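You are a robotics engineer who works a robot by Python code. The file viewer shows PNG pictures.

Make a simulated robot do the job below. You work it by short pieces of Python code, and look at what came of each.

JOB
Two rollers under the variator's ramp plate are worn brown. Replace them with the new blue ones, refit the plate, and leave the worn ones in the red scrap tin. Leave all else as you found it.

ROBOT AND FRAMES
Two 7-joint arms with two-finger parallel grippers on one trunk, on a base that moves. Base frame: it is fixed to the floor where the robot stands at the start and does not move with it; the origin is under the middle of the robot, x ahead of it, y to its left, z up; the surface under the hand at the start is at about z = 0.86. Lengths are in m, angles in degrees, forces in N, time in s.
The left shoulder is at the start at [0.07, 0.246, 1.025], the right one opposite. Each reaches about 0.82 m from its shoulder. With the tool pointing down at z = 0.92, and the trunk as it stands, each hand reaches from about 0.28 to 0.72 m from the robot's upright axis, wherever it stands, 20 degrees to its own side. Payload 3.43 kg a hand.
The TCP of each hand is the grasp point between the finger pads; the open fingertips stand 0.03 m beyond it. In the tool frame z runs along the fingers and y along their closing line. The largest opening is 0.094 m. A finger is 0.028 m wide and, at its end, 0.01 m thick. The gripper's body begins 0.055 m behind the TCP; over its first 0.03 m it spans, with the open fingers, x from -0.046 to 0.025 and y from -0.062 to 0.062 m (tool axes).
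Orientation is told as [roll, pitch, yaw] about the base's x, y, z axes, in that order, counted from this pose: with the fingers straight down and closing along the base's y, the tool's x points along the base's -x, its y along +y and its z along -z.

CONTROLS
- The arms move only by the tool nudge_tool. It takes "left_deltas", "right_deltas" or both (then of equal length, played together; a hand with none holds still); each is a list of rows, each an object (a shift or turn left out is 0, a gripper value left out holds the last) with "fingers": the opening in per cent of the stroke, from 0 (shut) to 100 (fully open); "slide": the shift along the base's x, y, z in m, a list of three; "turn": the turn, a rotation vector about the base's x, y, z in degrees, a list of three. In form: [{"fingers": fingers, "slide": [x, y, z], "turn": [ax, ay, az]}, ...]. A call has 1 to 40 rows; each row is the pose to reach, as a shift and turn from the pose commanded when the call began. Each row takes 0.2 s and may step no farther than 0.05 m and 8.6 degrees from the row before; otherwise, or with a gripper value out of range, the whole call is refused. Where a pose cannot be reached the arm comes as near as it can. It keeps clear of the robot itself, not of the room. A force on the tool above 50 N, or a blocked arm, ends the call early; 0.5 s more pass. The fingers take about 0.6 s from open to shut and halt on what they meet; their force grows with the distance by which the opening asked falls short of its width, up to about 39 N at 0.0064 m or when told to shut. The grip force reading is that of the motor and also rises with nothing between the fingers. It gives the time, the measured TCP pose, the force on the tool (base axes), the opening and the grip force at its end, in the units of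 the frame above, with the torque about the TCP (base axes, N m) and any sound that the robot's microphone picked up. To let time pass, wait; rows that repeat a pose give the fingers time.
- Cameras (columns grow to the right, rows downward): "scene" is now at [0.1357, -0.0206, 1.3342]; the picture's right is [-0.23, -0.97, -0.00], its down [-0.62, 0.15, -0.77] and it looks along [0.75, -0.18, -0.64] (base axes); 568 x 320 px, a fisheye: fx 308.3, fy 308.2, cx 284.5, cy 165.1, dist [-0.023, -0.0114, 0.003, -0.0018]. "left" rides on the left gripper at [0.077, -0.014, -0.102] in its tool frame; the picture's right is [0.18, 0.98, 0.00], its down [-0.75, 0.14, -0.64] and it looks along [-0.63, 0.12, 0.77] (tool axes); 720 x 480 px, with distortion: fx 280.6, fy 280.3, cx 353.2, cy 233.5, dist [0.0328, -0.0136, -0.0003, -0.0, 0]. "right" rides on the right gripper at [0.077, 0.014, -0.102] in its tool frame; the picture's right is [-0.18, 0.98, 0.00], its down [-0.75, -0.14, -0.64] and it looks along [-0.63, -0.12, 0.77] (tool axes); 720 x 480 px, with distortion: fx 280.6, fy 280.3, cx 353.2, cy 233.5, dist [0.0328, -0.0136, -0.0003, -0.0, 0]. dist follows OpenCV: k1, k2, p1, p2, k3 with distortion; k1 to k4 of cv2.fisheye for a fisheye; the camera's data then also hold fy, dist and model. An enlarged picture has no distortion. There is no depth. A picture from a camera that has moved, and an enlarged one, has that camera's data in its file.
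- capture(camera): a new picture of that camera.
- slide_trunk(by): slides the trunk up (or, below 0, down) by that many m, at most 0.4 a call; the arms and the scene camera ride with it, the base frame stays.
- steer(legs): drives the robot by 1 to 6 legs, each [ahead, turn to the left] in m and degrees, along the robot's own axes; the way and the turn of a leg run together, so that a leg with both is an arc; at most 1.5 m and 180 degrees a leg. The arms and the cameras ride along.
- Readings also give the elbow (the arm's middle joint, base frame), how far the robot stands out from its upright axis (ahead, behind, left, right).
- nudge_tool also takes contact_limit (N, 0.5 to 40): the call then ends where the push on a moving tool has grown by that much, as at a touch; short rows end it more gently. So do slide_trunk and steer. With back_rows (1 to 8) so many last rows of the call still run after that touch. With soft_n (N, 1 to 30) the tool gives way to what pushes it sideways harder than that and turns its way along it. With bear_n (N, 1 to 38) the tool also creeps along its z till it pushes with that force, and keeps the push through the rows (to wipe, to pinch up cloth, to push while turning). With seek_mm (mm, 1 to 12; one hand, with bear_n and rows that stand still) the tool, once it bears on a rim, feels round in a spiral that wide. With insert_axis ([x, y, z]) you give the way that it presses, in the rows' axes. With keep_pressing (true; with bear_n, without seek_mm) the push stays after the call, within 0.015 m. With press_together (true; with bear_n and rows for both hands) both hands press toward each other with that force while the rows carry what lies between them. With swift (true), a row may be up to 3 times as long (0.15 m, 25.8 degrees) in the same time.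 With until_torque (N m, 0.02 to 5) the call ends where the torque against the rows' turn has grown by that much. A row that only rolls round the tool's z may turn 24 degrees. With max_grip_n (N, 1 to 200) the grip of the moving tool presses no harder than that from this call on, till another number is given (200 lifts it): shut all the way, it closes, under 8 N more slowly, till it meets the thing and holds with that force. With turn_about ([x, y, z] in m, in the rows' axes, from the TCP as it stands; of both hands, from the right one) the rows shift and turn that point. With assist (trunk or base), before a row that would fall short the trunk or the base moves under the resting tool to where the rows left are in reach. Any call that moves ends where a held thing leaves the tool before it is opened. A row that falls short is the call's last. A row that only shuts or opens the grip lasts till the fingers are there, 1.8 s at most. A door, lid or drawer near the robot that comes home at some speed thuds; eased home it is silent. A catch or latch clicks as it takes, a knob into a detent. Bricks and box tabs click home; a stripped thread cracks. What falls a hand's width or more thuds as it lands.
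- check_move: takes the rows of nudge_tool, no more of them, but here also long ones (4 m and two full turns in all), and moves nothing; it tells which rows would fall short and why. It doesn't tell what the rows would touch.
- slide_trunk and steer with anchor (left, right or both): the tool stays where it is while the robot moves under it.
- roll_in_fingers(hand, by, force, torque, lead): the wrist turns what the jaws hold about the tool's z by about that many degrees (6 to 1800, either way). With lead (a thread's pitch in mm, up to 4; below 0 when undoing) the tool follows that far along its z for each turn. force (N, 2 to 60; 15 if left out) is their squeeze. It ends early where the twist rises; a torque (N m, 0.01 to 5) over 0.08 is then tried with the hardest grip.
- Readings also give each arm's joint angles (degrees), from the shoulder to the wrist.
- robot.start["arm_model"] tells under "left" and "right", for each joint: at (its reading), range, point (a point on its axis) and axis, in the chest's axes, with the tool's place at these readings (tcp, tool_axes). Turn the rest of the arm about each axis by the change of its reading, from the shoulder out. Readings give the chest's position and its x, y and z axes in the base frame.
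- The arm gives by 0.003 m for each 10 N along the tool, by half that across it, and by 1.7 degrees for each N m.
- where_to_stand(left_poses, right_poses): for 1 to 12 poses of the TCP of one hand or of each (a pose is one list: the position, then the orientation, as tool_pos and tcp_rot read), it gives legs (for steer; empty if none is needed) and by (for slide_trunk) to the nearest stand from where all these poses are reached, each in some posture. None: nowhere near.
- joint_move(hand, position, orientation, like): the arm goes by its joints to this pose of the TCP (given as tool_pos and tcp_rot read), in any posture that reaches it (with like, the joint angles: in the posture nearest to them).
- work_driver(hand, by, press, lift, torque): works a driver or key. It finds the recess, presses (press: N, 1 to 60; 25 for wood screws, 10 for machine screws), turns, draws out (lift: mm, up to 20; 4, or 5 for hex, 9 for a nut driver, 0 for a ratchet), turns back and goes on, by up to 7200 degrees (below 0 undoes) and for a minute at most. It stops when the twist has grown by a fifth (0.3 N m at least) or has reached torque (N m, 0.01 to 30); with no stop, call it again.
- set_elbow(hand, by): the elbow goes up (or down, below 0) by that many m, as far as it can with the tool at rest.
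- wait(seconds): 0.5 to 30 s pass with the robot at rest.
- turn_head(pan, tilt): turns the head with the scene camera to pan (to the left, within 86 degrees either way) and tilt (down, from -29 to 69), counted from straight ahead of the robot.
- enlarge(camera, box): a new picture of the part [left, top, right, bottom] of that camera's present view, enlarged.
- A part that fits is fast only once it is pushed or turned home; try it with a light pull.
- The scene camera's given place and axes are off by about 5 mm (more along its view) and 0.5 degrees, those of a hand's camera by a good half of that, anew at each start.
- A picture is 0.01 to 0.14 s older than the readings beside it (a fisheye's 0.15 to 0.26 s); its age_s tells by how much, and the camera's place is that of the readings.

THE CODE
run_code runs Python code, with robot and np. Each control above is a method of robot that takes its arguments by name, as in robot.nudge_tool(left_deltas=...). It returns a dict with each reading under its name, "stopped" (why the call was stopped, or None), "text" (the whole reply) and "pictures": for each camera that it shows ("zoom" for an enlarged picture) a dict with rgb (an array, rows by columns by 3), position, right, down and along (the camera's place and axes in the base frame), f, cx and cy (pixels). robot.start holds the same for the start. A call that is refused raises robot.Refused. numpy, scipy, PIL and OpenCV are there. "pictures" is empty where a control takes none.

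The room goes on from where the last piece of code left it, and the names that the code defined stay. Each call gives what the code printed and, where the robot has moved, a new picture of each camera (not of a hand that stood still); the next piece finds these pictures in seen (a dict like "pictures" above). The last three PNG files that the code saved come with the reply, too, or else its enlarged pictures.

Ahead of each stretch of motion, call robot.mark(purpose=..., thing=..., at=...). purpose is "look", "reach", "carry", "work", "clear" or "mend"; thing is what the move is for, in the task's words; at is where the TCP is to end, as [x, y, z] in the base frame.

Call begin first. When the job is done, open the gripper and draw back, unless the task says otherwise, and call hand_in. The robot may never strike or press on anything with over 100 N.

Request:
begin()

```text
The code runs in /workdir/runs/start0.
time: 0.0
left_tool_pos: [0.5851, 0.049, 1.1339]
left_tcp_rot: [0.0, -0.1, 0.0]
left_contact_force: [-0.8, 0.3, 0.6]
left_moment: [0.01, 0.0, 0.02]
left_width: 0.0942
left_finger_force: 0.0
left_joint angles: [128.2, -14.0, 29.8, 16.7, 40.7, -143.9, 80.3]
left_elbow: [0.3042, 0.1626, 1.1772]
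right_tool_pos: [0.4836, -0.3671, 1.1415]
right_tcp_rot: [0.0, 0.1, 0.0]
right_contact_force: [0.1, 0.2, -0.2]
right_moment: [0.01, 0.0, -0.01]
right_width: 0.094
right_finger_force: 0.1
right_joint angles: [167.0, 3.5, -16.1, 76.3, 35.8, -109.9, 19.0]
right_elbow: [0.163, -0.2702, 1.2992]
trunk travel left (down, up): [-0.605, 0.235]
robot x, y, heading: [0.0019, -0.0022, 0.2]
stands out: [0.636, 0.272, 0.312, 0.429]
chest position: [0.0009, -0.0001, 1.0257]
chest axes: [[1.0, 0.0, -0.0002], [0.0, 1.0, 0.0001], [0.0002, -0.0001, 1.0]]
head pan, tilt: [-13.4, 39.8]
at 0 s; pictures: scene, right, left
```

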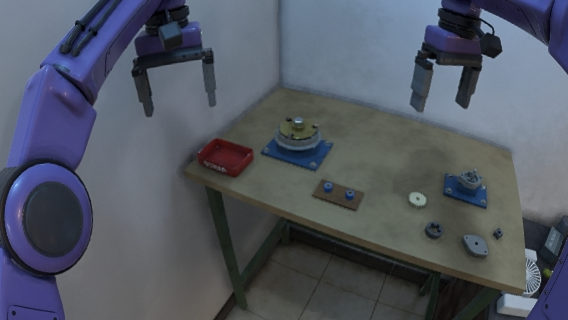

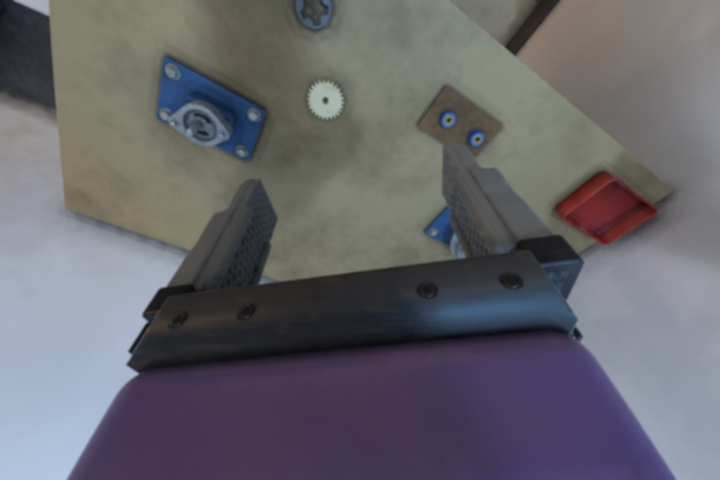

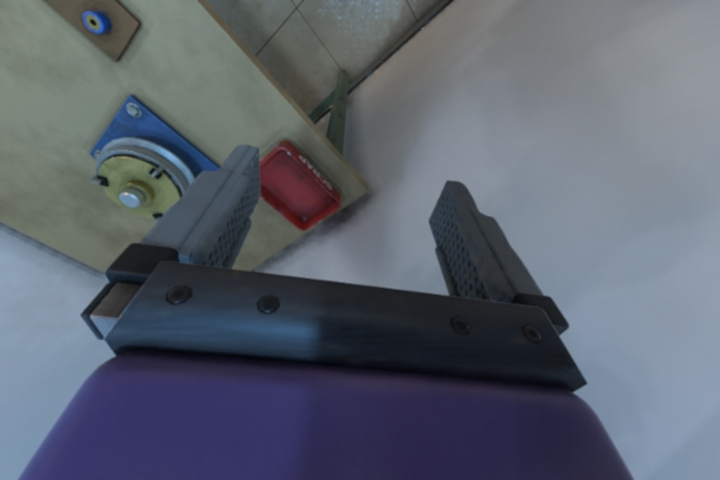

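```python
from PIL import Image
import cv2
print(robot.start.keys())
for k,v in robot.start['pictures'].items():
    print(k,{a:b for a,b in v.items() if a!='rgb'})
def save(p,n): Image.fromarray(p['rgb']).save(n)
z=robot.enlarge(camera='scene',box=[250,100,350,180]); save(z['pictures']['zoom'],'a.png'); print(z['text']); Z1=z['pictures']['zoom']
z=robot.enlarge(camera='left',box=[70,90,230,240]); save(z['pictures']['zoom'],'b.png'); Z2=z['pictures']['zoom']
z=robot.enlarge(camera='scene',box=[300,165,380,220]); save(z['pictures']['zoom'],'c.png'); Z3=z['pictures']['zoom']
print({a:b for a,b in Z1.items() if a!='rgb'},Z1['rgb'].shape)
```

```text
dict_keys(['stopped', 'text', 'time', 'left_tool_pos', 'left_tcp_rot', 'left_contact_force', 'left_moment', 'left_width', 'left_finger_force', 'left_joint angles', 'left_elbow', 'right_tool_pos', 'right_tcp_rot', 'right_contact_force', 'right_moment', 'right_width', 'right_finger_force', 'right_joint angles', 'right_elbow', 'trunk travel left (down, up)', 'robot x, y, heading', 'stands out', 'chest position', 'chest axes', 'head pan, tilt', 'pictures', 'arm_model'])
scene {'position': array([ 0.1357, -0.0206,  1.3342]), 'right': array([-2.324e-01, -9.726e-01, -1.000e-04]), 'down': array([-0.6221,  0.1487, -0.7687]), 'along': array([ 0.7476, -0.1786, -0.6396]), 'f': 308.3, 'cx': 284.5, 'cy': 165.1, 'fy': 308.2, 'dist': array([-0.023 , -0.0114,  0.003 , -0.0018]), 'model': 'fisheye', 'age_s': 0.206}
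right {'position': array([ 0.4059, -0.3519,  1.2428]), 'right': array([ 1.843e-01,  9.829e-01, -2.000e-04]), 'down': array([ 0.7537, -0.1412,  0.6418]), 'along': array([ 0.6308, -0.1184, -0.7669]), 'f': 280.6, 'cx': 353.2, 'cy': 233.5, 'fy': 280.3, 'dist': array([ 0.0328, -0.0136, -0.0003, -0.    ,  0.    ]), 'model': 'radial', 'age_s': 0.026}
left {'position': array([0.5085, 0.0351, 1.2349]), 'right': array([-0.1838,  0.9829, -0.0023]), 'down': array([0.752 , 0.1421, 0.6436]), 'along': array([ 0.6329,  0.1166, -0.7654]), 'f': 280.6, 'cx': 353.2, 'cy': 233.5, 'fy': 280.3, 'dist': array([ 0.0328, -0.0136, -0.0003, -0.    ,  0.    ]), 'model': 'radial', 'age_s': 0.049}
5.52 times; it has an f, cx and cy of its own
{'position': array([ 0.1357, -0.0206,  1.3342]), 'right': array([-2.324e-01, -9.726e-01, -1.000e-04]), 'down': array([-0.6221,  0.1487, -0.7687]), 'along': array([ 0.7476, -0.1786, -0.6396]), 'f': 1701.9, 'cx': 194.5, 'cy': 427.9, 'age_s': 0.206} (568, 568, 3)
at 0 s; pictures: a.png, b.png, c.png
```

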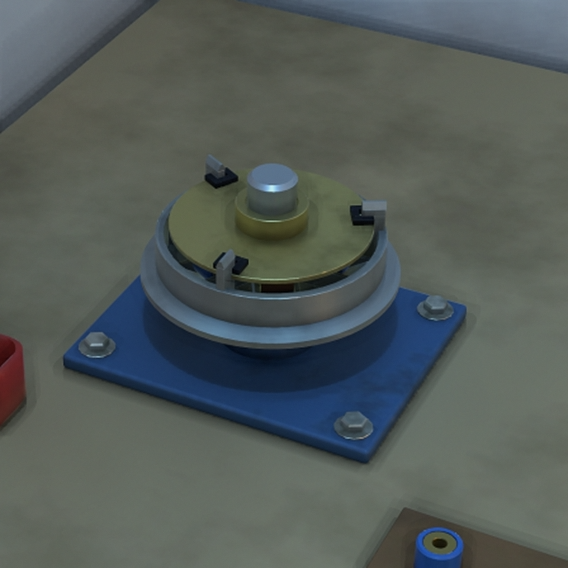

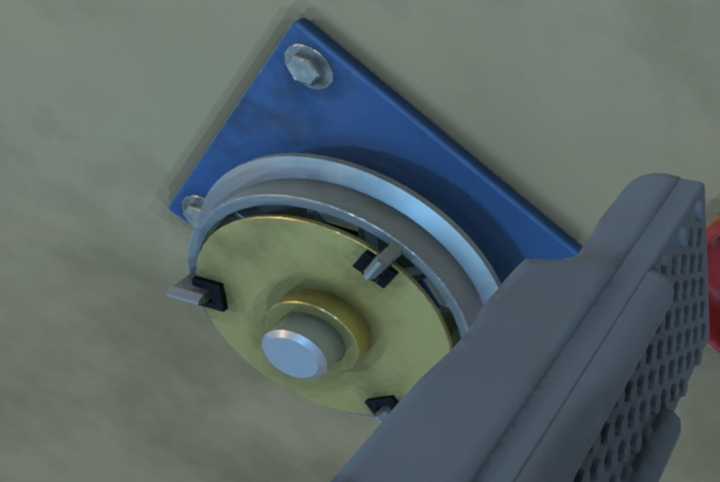

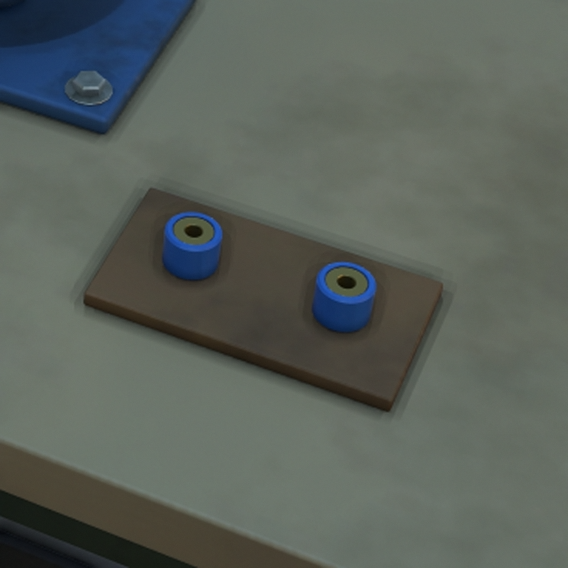

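```python
def zoom(cam,box,n=None):
    z=robot.enlarge(camera=cam,box=box)['pictures']['zoom']
    if n: save(z,n)
    return z
def ray(p,u,v):
    fx=p['f']; fy=p.get('fy',fx)
    if 'dist' in p and p.get('dist') is not None:
        K=np.array([[fx,0,p['cx']],[0,fy,p['cy']],[0,0,1.]])
        pt=np.array([[[u,v]]],float)
        if p.get('model')=='fisheye': x,y=cv2.fisheye.undistortPoints(pt,K,np.array(p['dist'],float))[0,0]
        else: x,y=cv2.undistortPoints(pt,K,np.array(p['dist'],float))[0,0]
    else: x,y=(u-p['cx'])/fx,(v-p['cy'])/fy
    d=x*np.array(p['right'])+y*np.array(p['down'])+np.array(p['along'])
    return np.array(p['position'],float),d/np.linalg.norm(d)
def onz(p,u,v,z):
    o,d=ray(p,u,v); return o+d*(z-o[2])/d[2]
def tri(*obs):
    A=np.zeros((3,3));b=np.zeros(3);R=[]
    for p,u,v in obs:
        o,d=ray(p,u,v);M=np.eye(3)-np.outer(d,d);A+=M;b+=M@o;R.append((o,M))
    X=np.linalg.solve(A,b)
    return X,[round(float(np.linalg.norm(M@(X-o))),4) for o,M in R]
def proj(p,X):
    X=np.atleast_2d(X)-np.array(p['position'])
    c=np.stack([X@np.array(p['right']),X@np.array(p['down']),X@np.array(p['along'])],1)
    fx=p['f']; fy=p.get('fy',fx)
    K=np.array([[fx,0,p['cx']],[0,fy,p['cy']],[0,0,1.]])
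    if p.get('dist') is not None:
        if p.get('model')=='fisheye': return cv2.fisheye.projectPoints(c[None],np.zeros(3),np.zeros(3),K,np.array(p['dist'],float))[0].reshape(-1,2)
        return cv2.projectPoints(c,np.zeros(3),np.zeros(3),K,np.array(p['dist'],float))[0].reshape(-1,2)
    return np.stack([c[:,0]/c[:,2]*fx+p['cx'],c[:,1]/c[:,2]*fy+p['cy']],1)
np.set_printoptions(precision=4,suppress=True)
print('post top',tri((Z1,272,178),(Z2,294,353)))
print('bolt',tri((Z1,353,421),(Z2,307,68)))
print('bolt2',tri((Z1,436,304),(Z2,192,211)))
print('corner',tri((Z1,368,458),(Z2,302,20)))
Z4=zoom('right',[410,75,510,165],'a.png')
Z5=zoom('scene',[272,108,326,162],'b.png')
Z6=zoom('scene',[190,125,265,190],'c.png')
```

```text
post top (array([ 0.75  , -0.2011,  0.942 ]), [0.0018, 0.0018])
bolt (array([ 0.6696, -0.2167,  0.8656]), [0.0025, 0.0025])
bolt2 (array([ 0.7405, -0.2803,  0.8682]), [0.0016, 0.0016])
corner (array([ 0.6547, -0.2192,  0.8566]), [0.0025, 0.0025])
at 0 s; pictures: a.png, b.png, c.png
```

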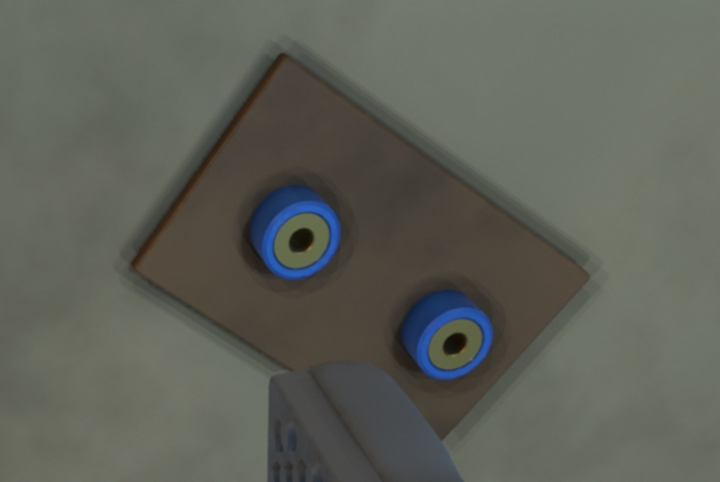

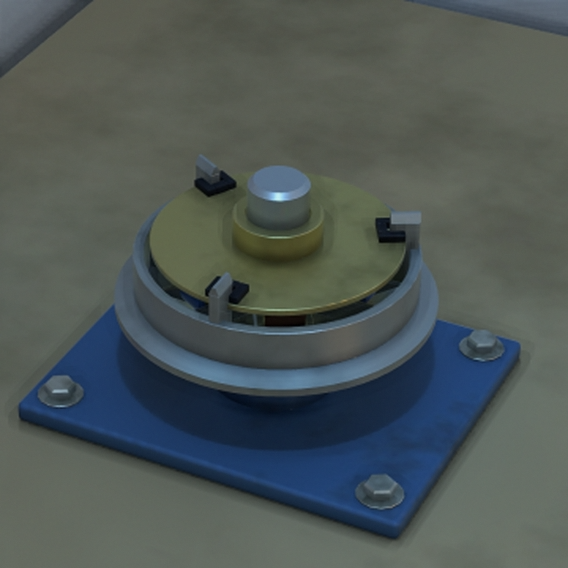

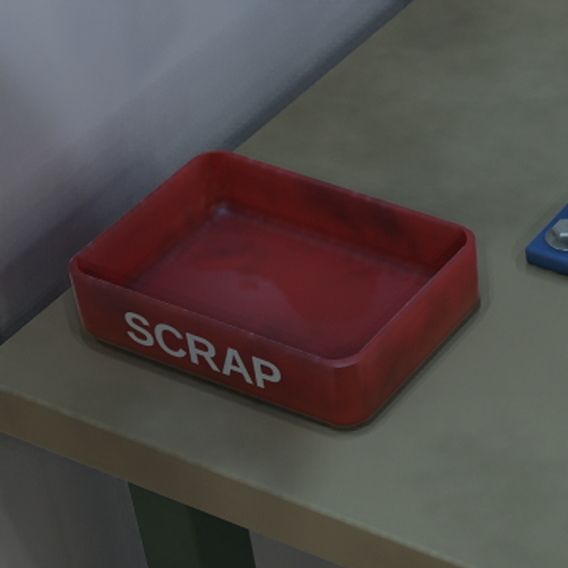

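```python
S0=robot.start['pictures']['scene'];L0=robot.start['pictures']['left'];R0=robot.start['pictures']['right']
print('roller1',tri((Z3,193,231),(Z4,455,344)))
print('roller2',tri((Z3,346,281),(Z4,301,240)))
print('card',tri((Z3,391,402),(Z4,283,55)),tri((Z3,442,284),(Z4,135,266)),tri((Z3,85,295),(Z4,588,277)))
for n,(u,v) in dict(fl=(183,171),fr=(526,290),bl=(281,86),br=(512,150)).items(): print(n,onz(S0,u,v,0.855))
print('table corner',tri((S0,183,171),(L0,370,192),(R0,673,192)))
for u,v in [(72,265),(215,150),(477,232),(345,365)]: print('tin',onz(Z6,u,v,0.885))
for u,v in [(20,405),(397,527),(520,343)]: print('base',onz(Z5,u,v,0.862))
for n,(u,v) in dict(gear=(417,199),rotor=(433,230),cover=(476,244),small=(498,233),pump=(468,181)).items(): print(n,onz(S0,u,v,0.865))
print(robot.start['arm_model'])
Z7=zoom('left',[240,120,380,250],'a.png')
Z8=zoom('right',[540,150,690,270],'b.png')
Z9=zoom('scene',[380,150,560,320],'c.png')
```

```text
roller1 (array([ 0.5734, -0.2208,  0.8848]), [0.0008, 0.0008])
roller2 (array([ 0.5411, -0.2583,  0.8856]), [0.0011, 0.0011])
card (array([ 0.505 , -0.2594,  0.8699]), [0.0013, 0.0013]) (array([ 0.5449, -0.294 ,  0.8723]), [0.0012, 0.0012]) (array([ 0.5693, -0.1849,  0.8691]), [0.001, 0.001])
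fl [0.7319 0.0948 0.855 ]
fr [ 0.1888 -0.5448  0.855 ]
bl [ 1.1366 -0.2466  0.855 ]
br [ 0.5965 -0.9069  0.855 ]
table corner (array([0.7341, 0.0993, 0.8543]), [0.0043, 0.004, 0.0005])
tin [0.7489 0.0524 0.885 ]
tin [ 0.8079 -0.0002  0.885 ]
tin [ 0.7351 -0.0868  0.885 ]
tin [ 0.6736 -0.0335  0.885 ]
base [ 0.7517 -0.1066  0.862 ]
base [ 0.6538 -0.22    0.862 ]
base [ 0.7457 -0.2988  0.862 ]
gear [ 0.4993 -0.4131  0.865 ]
rotor [ 0.4087 -0.4014  0.865 ]
cover [ 0.3399 -0.4812  0.865 ]
small [ 0.342  -0.5609  0.865 ]
pump [ 0.5129 -0.5938  0.865 ]
{'left': {'at': [128.23, -14.03, 29.8, 16.71, 40.68, -143.88, 80.28], 'range': [[-66.0, 170.0], [-23.0, 147.0], [-147.0, 147.0], [2.0, 144.0], [-164.0, 164.0], [-164.0, 164.0], [-172.0, 172.0]], 'point': [[0.0698, 0.1772, 0.0001], [0.0698, 0.2464, 0.0001], [0.136, 0.2254, 0.0522], [0.3036, 0.1619, 0.1515], [0.3893, 0.1339, 0.2164], [0.5842, 0.0496, 0.2977], [0.5844, 0.0495, 0.2427]], 'axis': [[0.0, -1.0, 0.0001], [-0.6189, 0.0001, 0.7855], [-0.7621, 0.2423, -0.6004], [0.4728, 0.8418, -0.2603], [-0.8571, 0.3708, -0.3576], [-0.8546, -0.146, 0.4983], [-0.0023, 0.0004, 1.0]], 'slides': [False, False, False, False, False, False, False], 'tcp': [0.5847, 0.0495, 0.1077], 'tool_axes': [[-1.0, 0.0, -0.0023], [0.0, 1.0, -0.0004], [0.0023, -0.0004, -1.0]]}, 'right': {'at': [167.03, 3.5, -16.06, 76.28, 35.77, -109.89, 19.04], 'range': [[-66.0, 170.0], [-23.0, 147.0], [-147.0, 147.0], [2.0, 144.0], [-164.0, 164.0], [-164.0, 164.0], [-172.0, 172.0]], 'point': [[0.0698, -0.177, 0.0001], [0.0698, -0.2462, 0.0001], [0.0893, -0.2514, 0.0846], [0.1623, -0.272, 0.2749], [0.2649, -0.3021, 0.3051], [0.483, -0.3664, 0.3063], [0.483, -0.3664, 0.2513]], 'axis': [[0.0, -1.0, 0.0001], [0.9745, 0.0, -0.2242], [0.2238, -0.0609, 0.9727], [0.2828, 0.9592, -0.005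], [0.9592, -0.2828, 0.0054], [0.283, -0.8185, -0.4999], [0.0005, -0.0001, -1.0]], 'slides': [False, False, False, False, False, False, False], 'tcp': [0.4831, -0.3664, 0.1163], 'tool_axes': [[-1.0, -0.0002, -0.0005], [-0.0002, 1.0, -0.0001], [0.0005, -0.0001, -1.0]]}}
at 0 s; pictures: a.png, b.png, c.png
```

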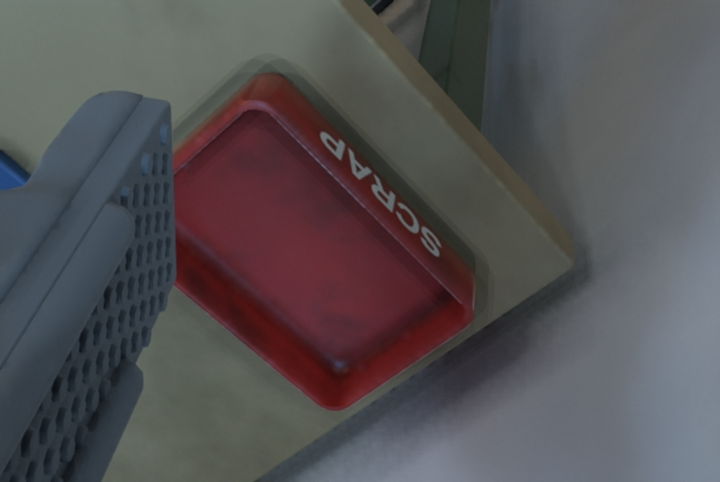

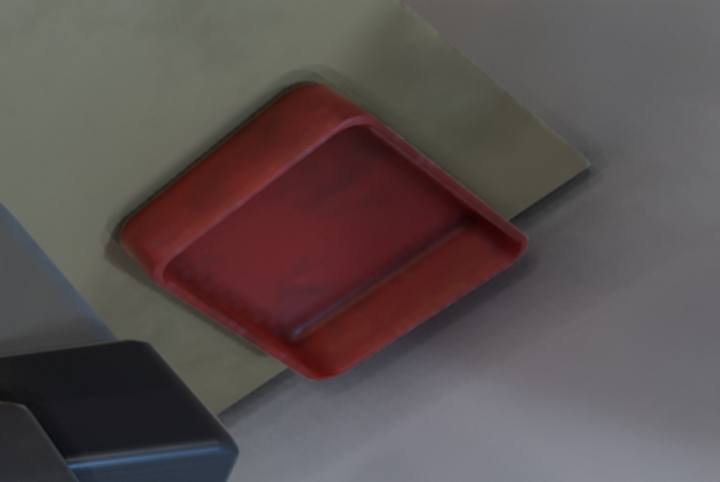

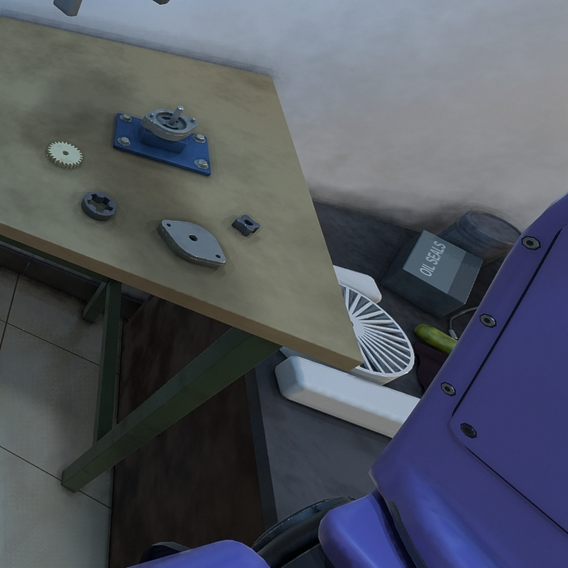

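```python
from scipy.spatial.transform import Rotation as Rot
from scipy.optimize import least_squares
AM=robot.start['arm_model']
def fk(hand,q):
    m=AM[hand];R=np.eye(3);t=np.zeros(3);pts=[]
    for i in range(7):
        ax=np.array(m['axis'][i]);ax=ax/np.linalg.norm(ax);p=np.array(m['point'][i])
        pts.append(R@p+t)
        Ri=Rot.from_rotvec(ax*np.radians(q[i]-m['at'][i])).as_matrix()
        t=R@(p-Ri@p)+t;R=R@Ri
    return R@np.array(m['tcp'])+t,R@np.array(m['tool_axes']).T,np.array(pts)
R0T=np.diag([-1.,1,-1])
def rpy2R(r): return Rot.from_euler('xyz',r,degrees=True).as_matrix()@R0T
def R2rpy(R): return Rot.from_matrix(R@R0T).as_euler('xyz',degrees=True)
print('rib tops')
print(tri((Z5,408,216),(Z2,184,293)),tri((Z5,220,283),(Z2,376,268)))
C=np.array([0.75,-0.2011])
for u,v in [(408,216),(220,283),(205,163)]:
    X=onz(Z5,u,v,0.93);d=X[:2]-C;print(X,np.linalg.norm(d),np.degrees(np.arctan2(d[1],d[0])))
print(Z5['f'],Z3['f'],Z2['f'])
for pose in ([0.75,-0.2,0.95,0,0,0],):
    print(robot.where_to_stand(left_poses=[pose],right_poses=[pose,[0.74,-0.02,0.95,0,0,0],[0.55,-0.25,0.91,0,0,0]])['text'])
    print(robot.where_to_stand(right_poses=[pose],left_poses=[pose,[0.74,-0.02,0.95,0,0,0],[0.55,-0.25,0.91,0,0,0]])['text'])
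im=Image.fromarray(Z5['rgb']).crop((110,140,450,400)).resize((1020,780),Image.BICUBIC)
im=Image.fromarray((255*(np.asarray(im)/255.)**0.6).astype(np.uint8));im.save('a.png')
Z10=zoom('left',[85,130,200,225],'b.png')
```

```text
rib tops
(array([ 0.7409, -0.2466,  0.9272]), [0.0022, 0.0022]) (array([ 0.7154, -0.171 ,  0.9274]), [0.0022, 0.0022])
[ 0.7398 -0.2472  0.93  ] 0.047260374064406904 -102.48171654905195
[ 0.7144 -0.1721  0.93  ] 0.04593182424930453 140.8423366747698
[ 0.7916 -0.186   0.93  ] 0.04427239655505363 19.948982113815404
2118.9 2070.6 912.1
legs: [[0.0, -26.6], [0.3354, 0.0], [0.0, 26.6]]
by: 0.2
legs: [[0.0, -26.6], [0.3354, 0.0], [0.0, 26.6]]
by: 0.1
at 0 s; pictures: scene, a.png, b.png
```

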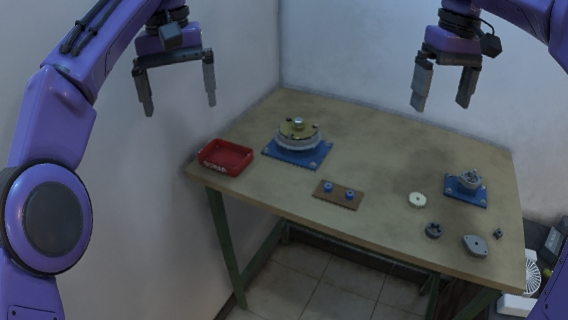

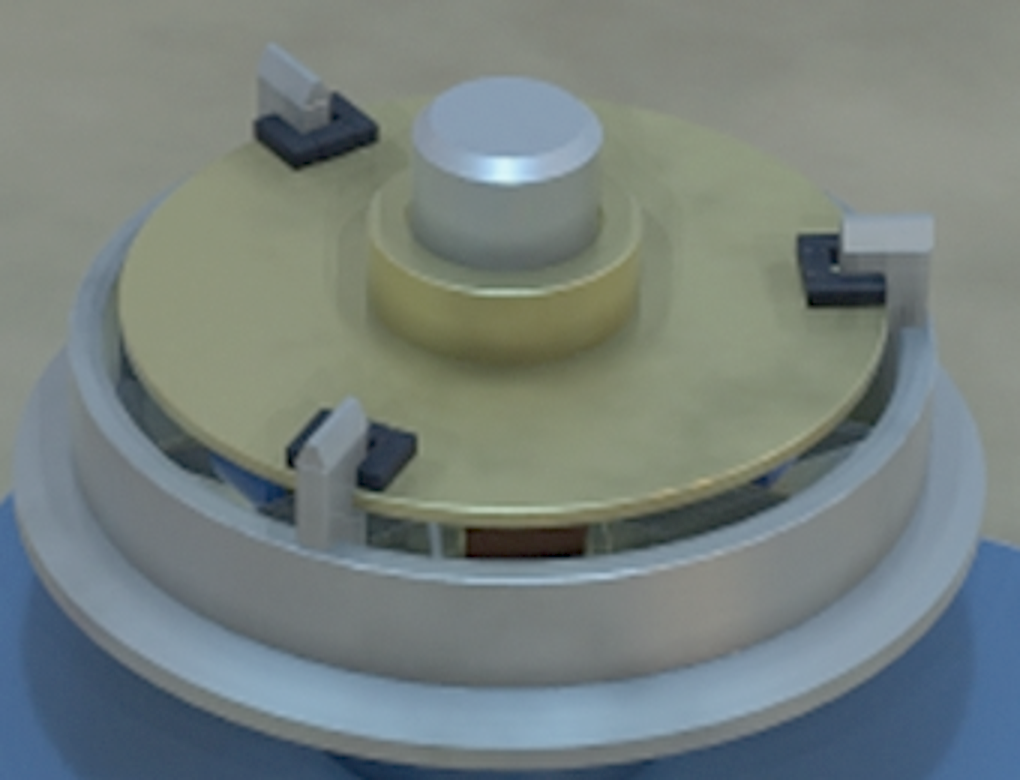

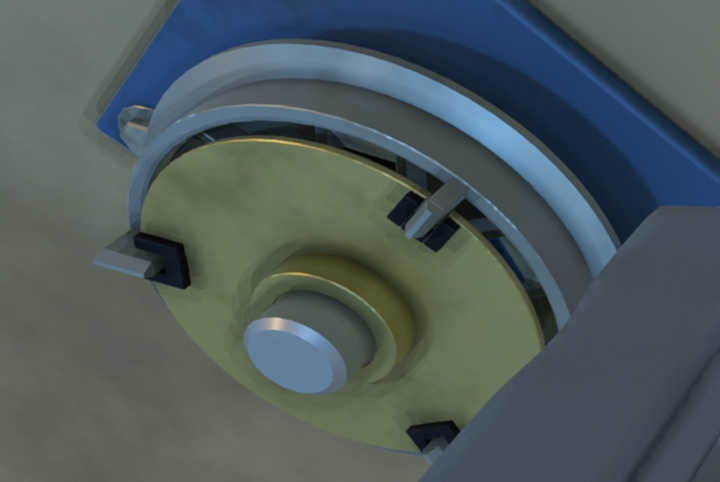

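```python
ea=np.array([0.763,-0.646,0]);eb=np.array([0.646,0.763,0])
def ab(X): X=np.array(X);return np.round([X[...,:2]@ea[:2],X[...,:2]@eb[:2]],3)
def Rz(a): return Rot.from_euler('z',a,degrees=True).as_matrix()
def ik(hand,P,R,stand,q0,w=0.0003):
    x,y,h,zc=stand;Rb=Rz(h);Pc=Rb.T@(np.array(P)-[x,y,zc]);Rc=Rb.T@R
    rg=np.array(AM[hand]['range']);q0=np.clip(q0,rg[:,0]+3.1,rg[:,1]-3.1)
    def f(q):
        p,r,_=fk(hand,q);return np.r_[p-Pc,0.2*Rot.from_matrix(r@Rc.T).as_rotvec(),w*np.radians(q-q0)]
    s=least_squares(f,q0,bounds=(rg[:,0]+3,rg[:,1]-3));p,r,pts=fk(hand,s.x)
    return s.x,np.linalg.norm(s.fun[:6]),(Rb@pts.T).T+[x,y,zc]
def tiltR(yaw,tilt): # tilt>0: fingers point toward hand's forward (camera side goes low)
    return Rz(yaw)@Rot.from_euler('y',-tilt,degrees=True).as_matrix()@R0T
st=(0.225,-0.11,-10,1.125)
qL=np.array(AM['left']['at']);qR=np.array(AM['right']['at'])
for n,P,R in [('hub',[0.75,-0.2,0.95],tiltR(-10,0)),('hubup',[0.75,-0.2,1.02],tiltR(-10,0)),('park',0.39*ea+0.42*eb+[0,0,1.05],tiltR(-10,0))]:
    qL,e,pts=ik('left',P,R,st,qL);print(n,qL.round(),round(e,4),ab(pts[3]),pts[3][2].round(3))
for n,P,R in [('v',[0.72,-0.2,0.94],tiltR(-10,0)),('v80',[0.72,-0.2,0.94],tiltR(80,0)),('v80t',[0.72,-0.2,0.93],tiltR(80,40)),('tin',[0.73,-0.03,0.92],tiltR(60,20)),('tin0',[0.73,-0.03,0.92],tiltR(60,0)),('far',[0.78,-0.2,0.94],tiltR(80,0)),('card',[0.57,-0.22,0.9],tiltR(130,-50)),('card',[0.57,-0.22,0.9],tiltR(170,-50)),('card',[0.57,-0.22,0.9],tiltR(80,-50))]:
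    qR,e,pts=ik('right',P,R,st,qR);print(n,qR.round(),round(e,4),ab(pts[3]),pts[3][2].round(3))
print(robot.check_move(left_deltas=[{'slide':[-0.25,0.18,0]}])['text'])
Zf=zoom('scene',[400,30,510,125],'a.png');Zg=zoom('scene',[120,20,230,125],'b.png')
```

```text
hub [135. -15.  25.  78.  10. -66.  51.] 0.0 [0.408 0.34 ] 1.302
hubup [141. -13.  27.  76.  14. -76.  54.] 0.0 [0.387 0.339] 1.327
park [ 134.   77.   71.  141.  -23. -121.  106.] 0.0025 [0.105 0.585] 1.184
v [141. -20.  22.  86.  17. -60.  45.] 0.0 [0.535 0.074] 1.317
v80 [132.  -4.  37.  86. -12. -64. -25.] 0.0 [0.604 0.033] 1.301
v80t [117.  27.  49.  99. -17. -38. -53.] 0.0 [ 0.698 -0.089] 1.228
tin [127. -20.  42.  77. -10. -41.  -7.] 0.0 [0.563 0.097] 1.27
tin0 [105. -20.  64.  53. -33. -90.  22.] 0.0 [0.587 0.121] 1.181
far [106.   6.  67.  67. -39. -92.  -7.] 0.0 [0.672 0.026] 1.193
card [ 125.  -11.   55.  122.  -60. -105.   16.] 0.0 [0.594 0.071] 1.274
card [ 125.    3.   51.  141. -103.  -95.   -4.] 0.002 [0.64  0.015] 1.274
card [ 124.  -19.   47.   97.  -17. -111.   30.] 0.0 [0.57  0.099] 1.26
every row is in reach
at 0 s; pictures: scene, a.png, b.png
```

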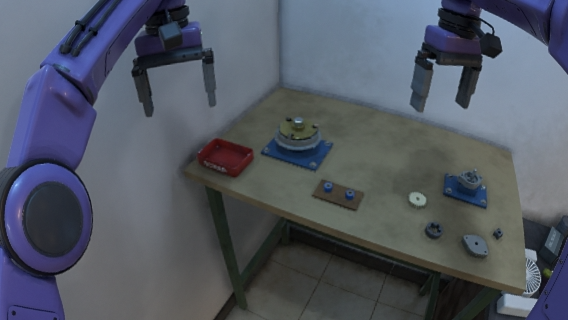

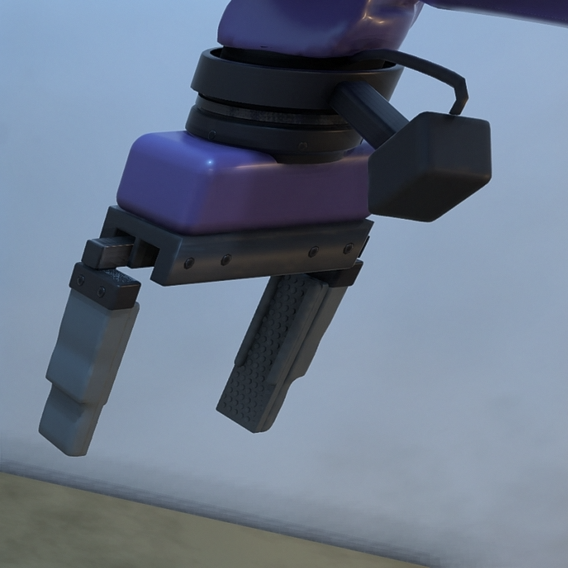

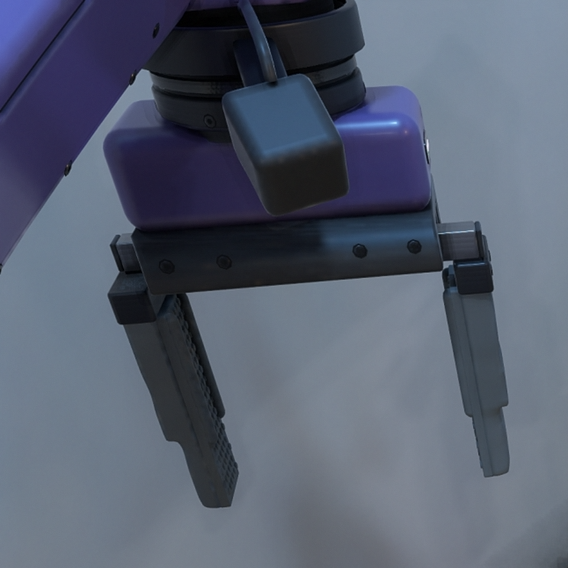

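```python
robot.mark(purpose='look',thing='variator',at=robot.start['left_tool_pos'])
r=robot.turn_head(pan=-4,tilt=60);print(r['text'])
```

```text
time: 1.2
left_tool_pos: [0.5851, 0.049, 1.1339]
left_tcp_rot: [0.0, -0.1, 0.0]
left_contact_force: [-0.3, -0.3, -0.4]
left_moment: [0.02, 0.02, 0.02]
left_width: 0.0942
left_finger_force: 0.0
left_joint angles: [128.2, -14.0, 29.8, 16.7, 40.7, -143.9, 80.3]
left_elbow: [0.3042, 0.1626, 1.1772]
right_tool_pos: [0.4837, -0.3671, 1.1415]
right_tcp_rot: [0.0, 0.1, 0.0]
right_contact_force: [-0.2, 0.5, 0.1]
right_moment: [0.02, -0.01, 0.0]
right_width: 0.094
right_finger_force: 0.2
right_joint angles: [167.0, 3.5, -16.1, 76.3, 35.8, -109.9, 19.0]
right_elbow: [0.163, -0.2702, 1.2992]
trunk travel left (down, up): [-0.605, 0.235]
robot x, y, heading: [0.0019, -0.0022, 0.2]
stands out: [0.636, 0.272, 0.312, 0.429]
chest position: [0.0009, -0.0001, 1.0257]
chest axes: [[1.0, 0.0, -0.0002], [0.0, 1.0, 0.0001], [0.0002, -0.0001, 1.0]]
head pan, tilt: [-4.0, 60.0]
at 1 s; pictures: scene
```

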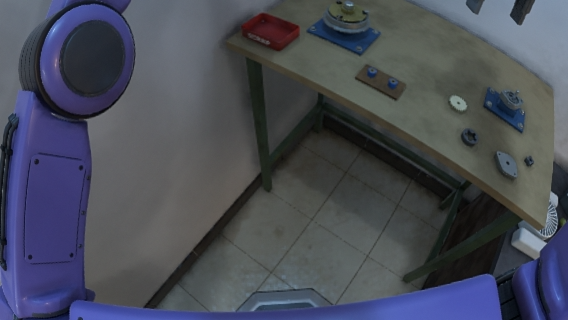

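```python
S1=seen['scene'];print(S1['position'],S1['along'])
for z in (0.1,0.2,0.3): print('base',z,onz(S1,285,290,z),onz(S1,240,305,z),onz(S1,332,303,z))
for n,(u,v) in dict(legL=(268,191),legR=(406,280),wall1=(150,303),wall2=(255,178)).items(): X=onz(S1,u,v,0);print(n,X,ab(X))
for n,(u,v) in dict(fl=(224,42),fr=(545,228)).items(): X=onz(S1,u,v,0.86);print(n,X,ab(X))
for z in (1.05,1.1,1.15): print('chest',onz(S1,285,311,z),onz(S1,490,276,z))
_=zoom('scene',[200,230,380,320],'a.png')
```

```text
[ 0.1184 -0.005   1.3063] [ 0.4983 -0.0351 -0.8663]
base 0.1 [ 0.2587 -0.0166  0.1   ] [0.2068 0.1599 0.1   ] [ 0.1894 -0.1927  0.1   ]
base 0.2 [ 0.247  -0.0157  0.2   ] [0.1995 0.1462 0.2   ] [ 0.1835 -0.1771  0.2   ]
base 0.3 [ 0.2354 -0.0147  0.3   ] [0.1921 0.1326 0.3   ] [ 0.1776 -0.1616  0.3   ]
legL [0.7356 0.029  0.    ] [0.543 0.497]
legR [ 0.2468 -0.5524  0.    ] [ 0.545 -0.262]
wall1 [0.2128 0.5817 0.    ] [-0.213  0.581]
wall2 [0.8085 0.0882 0.    ] [0.56 0.59]
fl [0.7251 0.0975 0.86  ] [0.49  0.543]
fr [ 0.19   -0.5421  0.86  ] [ 0.495 -0.291]
chest [ 0.1304 -0.0062  1.05  ] [ 0.1276 -0.2058  1.05  ]
chest [ 0.128 -0.006  1.1  ] [ 0.1258 -0.1666  1.1   ]
chest [ 0.1257 -0.0057  1.15  ] [ 0.124  -0.1275  1.15  ]
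at 1 s; pictures: a.png
```

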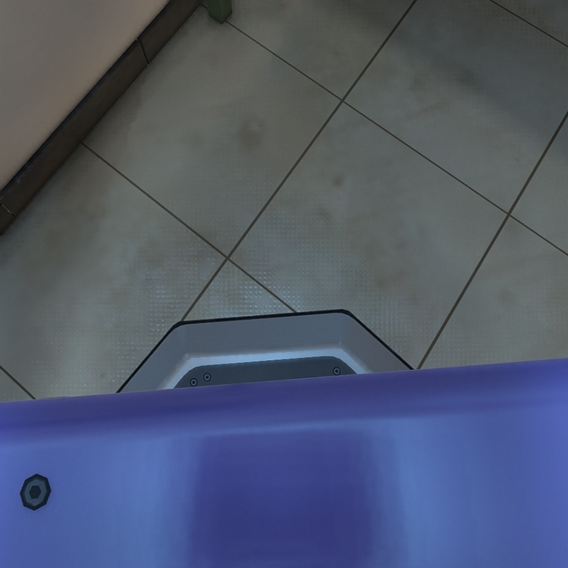

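```python
robot.mark(purpose='reach',thing='variator ramp plate',at=[0.80,-0.22,1.21])
r=robot.slide_trunk(by=0.08)
r=robot.steer(legs=[[0.04,-42],[0.22,27]]);print(r['text'])
```

```text
time: 7.3
left_tool_pos: [0.8041, -0.2221, 1.2128]
left_tcp_rot: [0.1, -0.3, -15.0]
left_contact_force: [0.2, 0.6, 0.3]
left_moment: [0.0, 0.01, 0.0]
left_width: 0.0942
left_finger_force: 0.1
left_joint angles: [127.9, -14.1, 30.5, 16.1, 40.5, -144.6, 80.9]
left_elbow: [0.5618, -0.0409, 1.2554]
right_tool_pos: [0.5987, -0.5999, 1.2215]
right_tcp_rot: [0.0, -0.1, -15.1]
right_contact_force: [0.3, 0.1, -0.1]
right_moment: [-0.01, -0.01, -0.01]
right_width: 0.094
right_finger_force: 0.1
right_joint angles: [167.0, 3.6, -16.0, 75.9, 35.9, -110.2, 19.3]
right_elbow: [0.3173, -0.4229, 1.379]
trunk travel left (down, up): [-0.684, 0.156]
robot x, y, heading: [0.2257, -0.1162, -15.1]
stands out: [0.635, 0.272, 0.312, 0.43]
chest position: [0.2267, -0.1194, 1.1044]
chest axes: [[0.966, -0.2585, 0.0005], [0.2585, 0.966, 0.0007], [-0.0007, -0.0005, 1.0]]
head pan, tilt: [-4.0, 60.0]
at 7 s; pictures: scene, right, left
```

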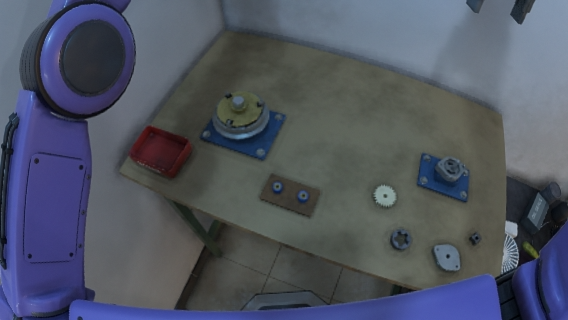

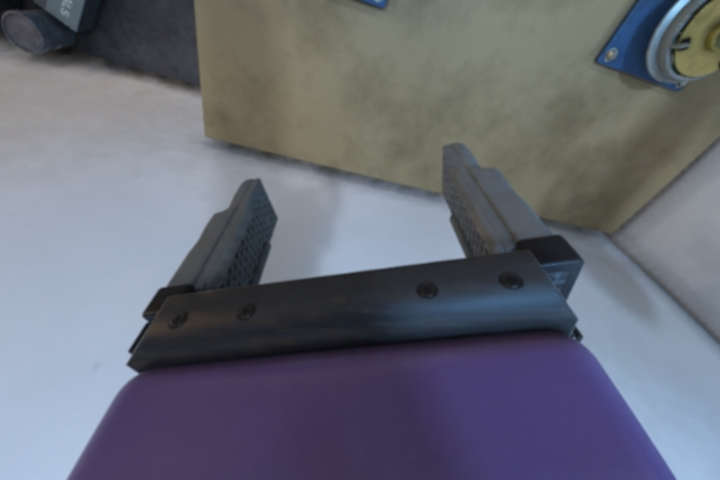

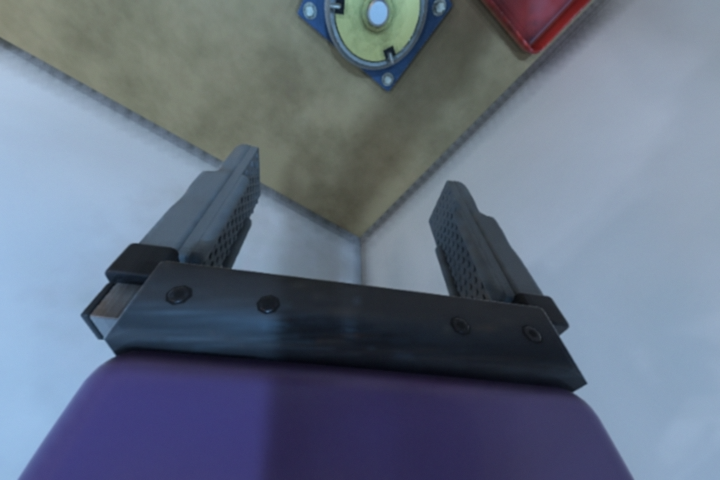

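```python
ZA=zoom('scene',[205,80,275,150],'a.png');ZB=zoom('left',[310,0,445,95],'b.png');ZC=zoom('right',[600,0,720,100],'c.png')
for z in (ZA,ZB,ZC): print(z['position'],z['f'],z['cx'],z['cy'],z['rgb'].shape)
```

```text
[ 0.3393 -0.1548  1.3854] 2118.9 604.7 644.5 (568, 568, 3)
[ 0.7265 -0.2175  1.3136] 1460.5 235.0 1196.6 (482, 720, 3)
[ 0.5278 -0.5647  1.324 ] 1320.8 -1046.3 1098.2 (482, 720, 3)
at 7 s; pictures: a.png, b.png, c.png
```

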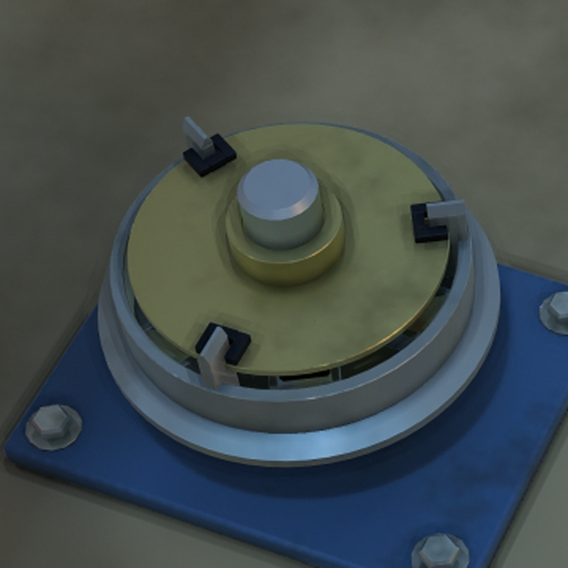

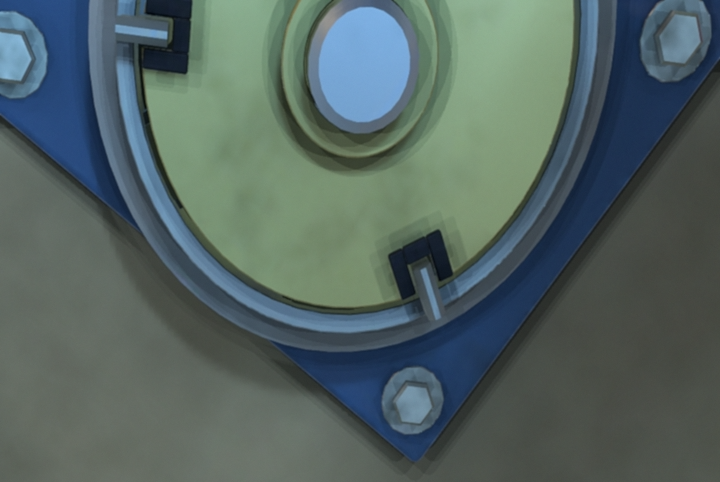

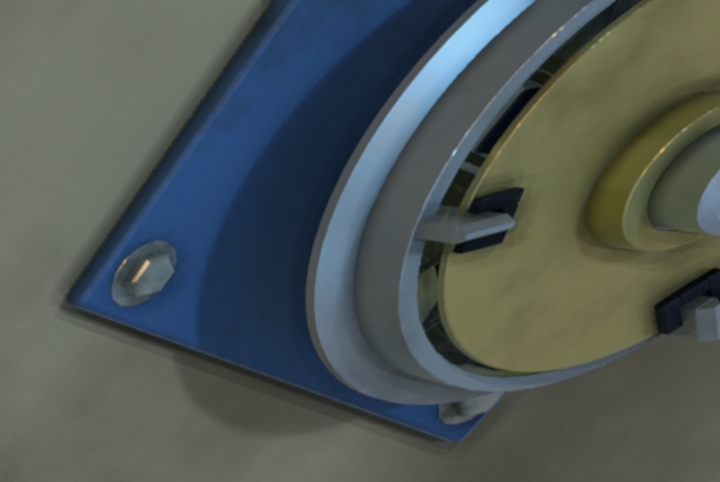

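```python
print('post',tri((ZA,278,187),(ZB,364,63),(Z1,272,178),(Z2,294,353)))
print('post LL',tri((ZB,364,63),(Z2,294,353)),'SS',tri((ZA,278,187),(Z1,272,178)))
print('rib in', tri((ZA,425,203),(ZB,167,31),(ZC,514,222)))
print('rib out', tri((ZA,464,201),(ZB,116,29),(ZC,464,231)))
print('boltR',tri((ZA,563,308),(ZB,8,57),(ZC,147,272)))
print('boltL',tri((ZA,50,420),(ZB,679,38)))
# bundle with mount errors
PRI={'scene':(0.005,0.5),'left':(0.003,0.3),'right':(0.003,0.3)}
CAL={k:np.zeros(6) for k in PRI}
def corr(p,c):
    Rc=np.array([p['right'],p['down'],p['along']]).T
    U,_,Vt=np.linalg.svd(Rc);Rc=U@Vt
    q=dict(p);q['position']=np.array(p['position'])+Rc@c[:3]
    Rn=Rc@Rot.from_rotvec(np.radians(c[3:])).as_matrix()
    q['right'],q['down'],q['along']=Rn.T
    return q
OBS={'post':[('scene',ZA,278,187),('left',ZB,364,63),('scene',Z1,272,178),('left',Z2,294,353),('scene',Z5,279,181),('left',Z10,293,358)],
'ribin':[('scene',ZA,425,203),('left',ZB,167,31),('right',ZC,514,222),('scene',Z5,391,212)],
'ribout':[('scene',ZA,464,201),('left',ZB,116,29),('right',ZC,464,231),('scene',Z5,421,212),('left',Z10,95,262)],
'boltR':[('scene',ZA,563,306),('left',ZB,8,57),('right',ZC,151,271),('scene',Z5,482,339)],
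'boltL':[('scene',ZA,50,418),('left',ZB,679,38),('scene',Z5,60,384)],
'boltF':[('scene',ZA,440,548),('scene',Z5,380,484),('left',Z2,305,70)],
'r1':[('scene',Z3,193,231),('right',Z4,455,344)],'r2':[('scene',Z3,346,281),('right',Z4,301,240)]}
def bundle(OBS,extra=None):
    names=list(OBS);X0=np.array([tri(*[(p,u,v) for c,p,u,v in OBS[n]])[0] for n in names])
    cams=list(PRI)
    def f(x):
        cal={c:x[6*i:6*i+6] for i,c in enumerate(cams)};X=x[18:].reshape(-1,3);res=[]
        for c in cams: res+=list(cal[c][:3]/PRI[c][0])+list(cal[c][3:]/PRI[c][1])
        for n,P in zip(names,X):
            for c,p,u,v in OBS[n]:
                o,d=ray(corr(p,cal[c]),u,v);w=P-o;res+=list(np.cross(d,w)/(0.0003+0.0005*np.linalg.norm(w)))
        if extra: res+=list(extra(cal,dict(zip(names,X))))
        return np.array(res)
    s=least_squares(f,np.r_[np.zeros(18),X0.ravel()],x_scale=np.r_[np.tile([.003]*3+[.3]*3,3),np.ones(X0.size)*.003])
    cov=np.sqrt(np.diag(np.linalg.inv(s.jac.T@s.jac)))
    for i,c in enumerate(cams): CAL[c]=s.x[6*i:6*i+6];print(c,CAL[c])
    out=dict(zip(names,s.x[18:].reshape(-1,3)))
    for n,e in zip(names,cov[18:].reshape(-1,3)): print(n,out[n],e)
    print('cost',s.cost,len(s.fun))
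    return out
PT=bundle(OBS)
_=zoom('left',[200,130,290,220],'a.png');FL1=_;_=zoom('left',[410,165,500,255],'b.png');FL2=_
```

```text
post (array([ 0.7436, -0.197 ,  0.9476]), [0.0026, 0.0037, 0.0031, 0.0023])
post LL (array([ 0.7432, -0.1936,  0.9485]), [0.0002, 0.0002]) SS (array([ 0.7428, -0.1998,  0.9483]), [0.0002, 0.0002])
rib in (array([ 0.7351, -0.2351,  0.9359]), [0.0029, 0.003, 0.0007])
rib out (array([ 0.7332, -0.2454,  0.9348]), [0.0033, 0.0033, 0.0014])
boltR (array([ 0.738 , -0.2753,  0.8712]), [0.0028, 0.0026, 0.001])
boltL (array([ 0.7473, -0.1171,  0.8727]), [0.0031, 0.0031])
scene [-0.0024  0.0018  0.0006  0.0715 -0.2664 -0.0028]
left [-0.0009 -0.0004  0.0008  0.0776  0.0041  0.024 ]
right [-0.0001  0.0007 -0.0008 -0.0432  0.0317  0.0873]
post [ 0.743  -0.1943  0.9483] [0.0023 0.0025 0.0026]
ribin [ 0.7358 -0.2331  0.9352] [0.0023 0.0024 0.0027]
ribout [ 0.7342 -0.2434  0.9344] [0.0023 0.0024 0.0027]
boltR [ 0.7386 -0.2733  0.8718] [0.0025 0.0024 0.0031]
boltL [ 0.7476 -0.1149  0.8722] [0.0025 0.0028 0.0027]
boltF [ 0.6663 -0.2114  0.8712] [0.0024 0.0025 0.0028]
r1 [ 0.5779 -0.2176  0.8792] [0.0029 0.0022 0.0039]
r2 [ 0.5452 -0.2556  0.8799] [0.0027 0.0021 0.0042]
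cost 5.226590308767472 105
at 7 s; pictures: a.png, b.png
```

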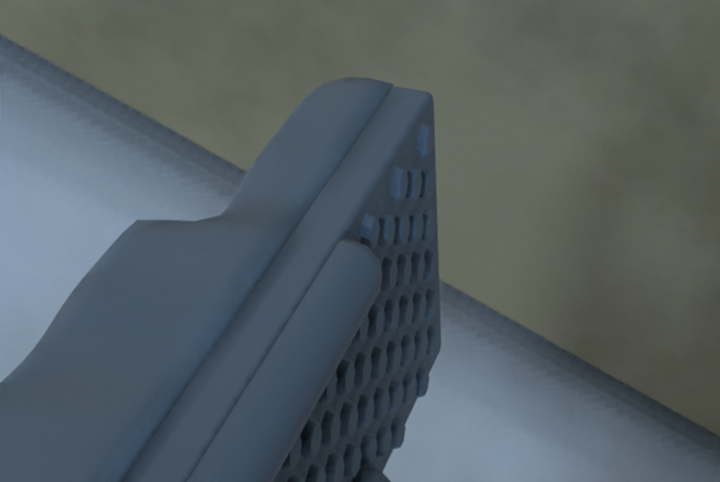

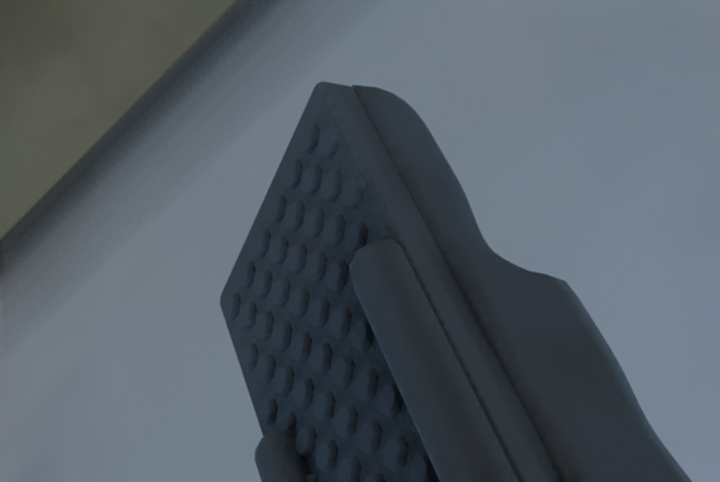

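```python
def pose(r,h): return np.array(r[h+'_tool_pos']),rpy2R(r[h+'_tcp_rot'])
def tool_ray(p,u,v,PR):
    o,d=ray(p,u,v);P,R=PR;return R.T@(o-P),R.T@d
PL=pose(r,'left');PRr=pose(r,'right')
for p,u,v,y in [(FL1,433,92,-.0471),(FL1,440,355,-.0471),(FL2,318,81,.0471),(FL2,220,300,.0471)]:
    o,d=tool_ray(p,u,v,PL);print(o+d*(y-o[1])/d[1], o+d*(0.03-o[2])/d[2])
FR1=zoom('right',[215,165,305,255],'a.png');FR2=zoom('right',[415,130,505,220],'b.png')
```

```text
[ 0.0186 -0.0471  0.0182] [ 0.0129 -0.0502  0.03  ]
[-0.0071 -0.0471  0.018 ] [-0.0154 -0.0503  0.03  ]
[0.0117 0.0471 0.0323] [0.0128 0.046  0.03  ]
[-0.0162  0.0471  0.0322] [-0.0146  0.0461  0.03  ]
at 7 s; pictures: a.png, b.png
```

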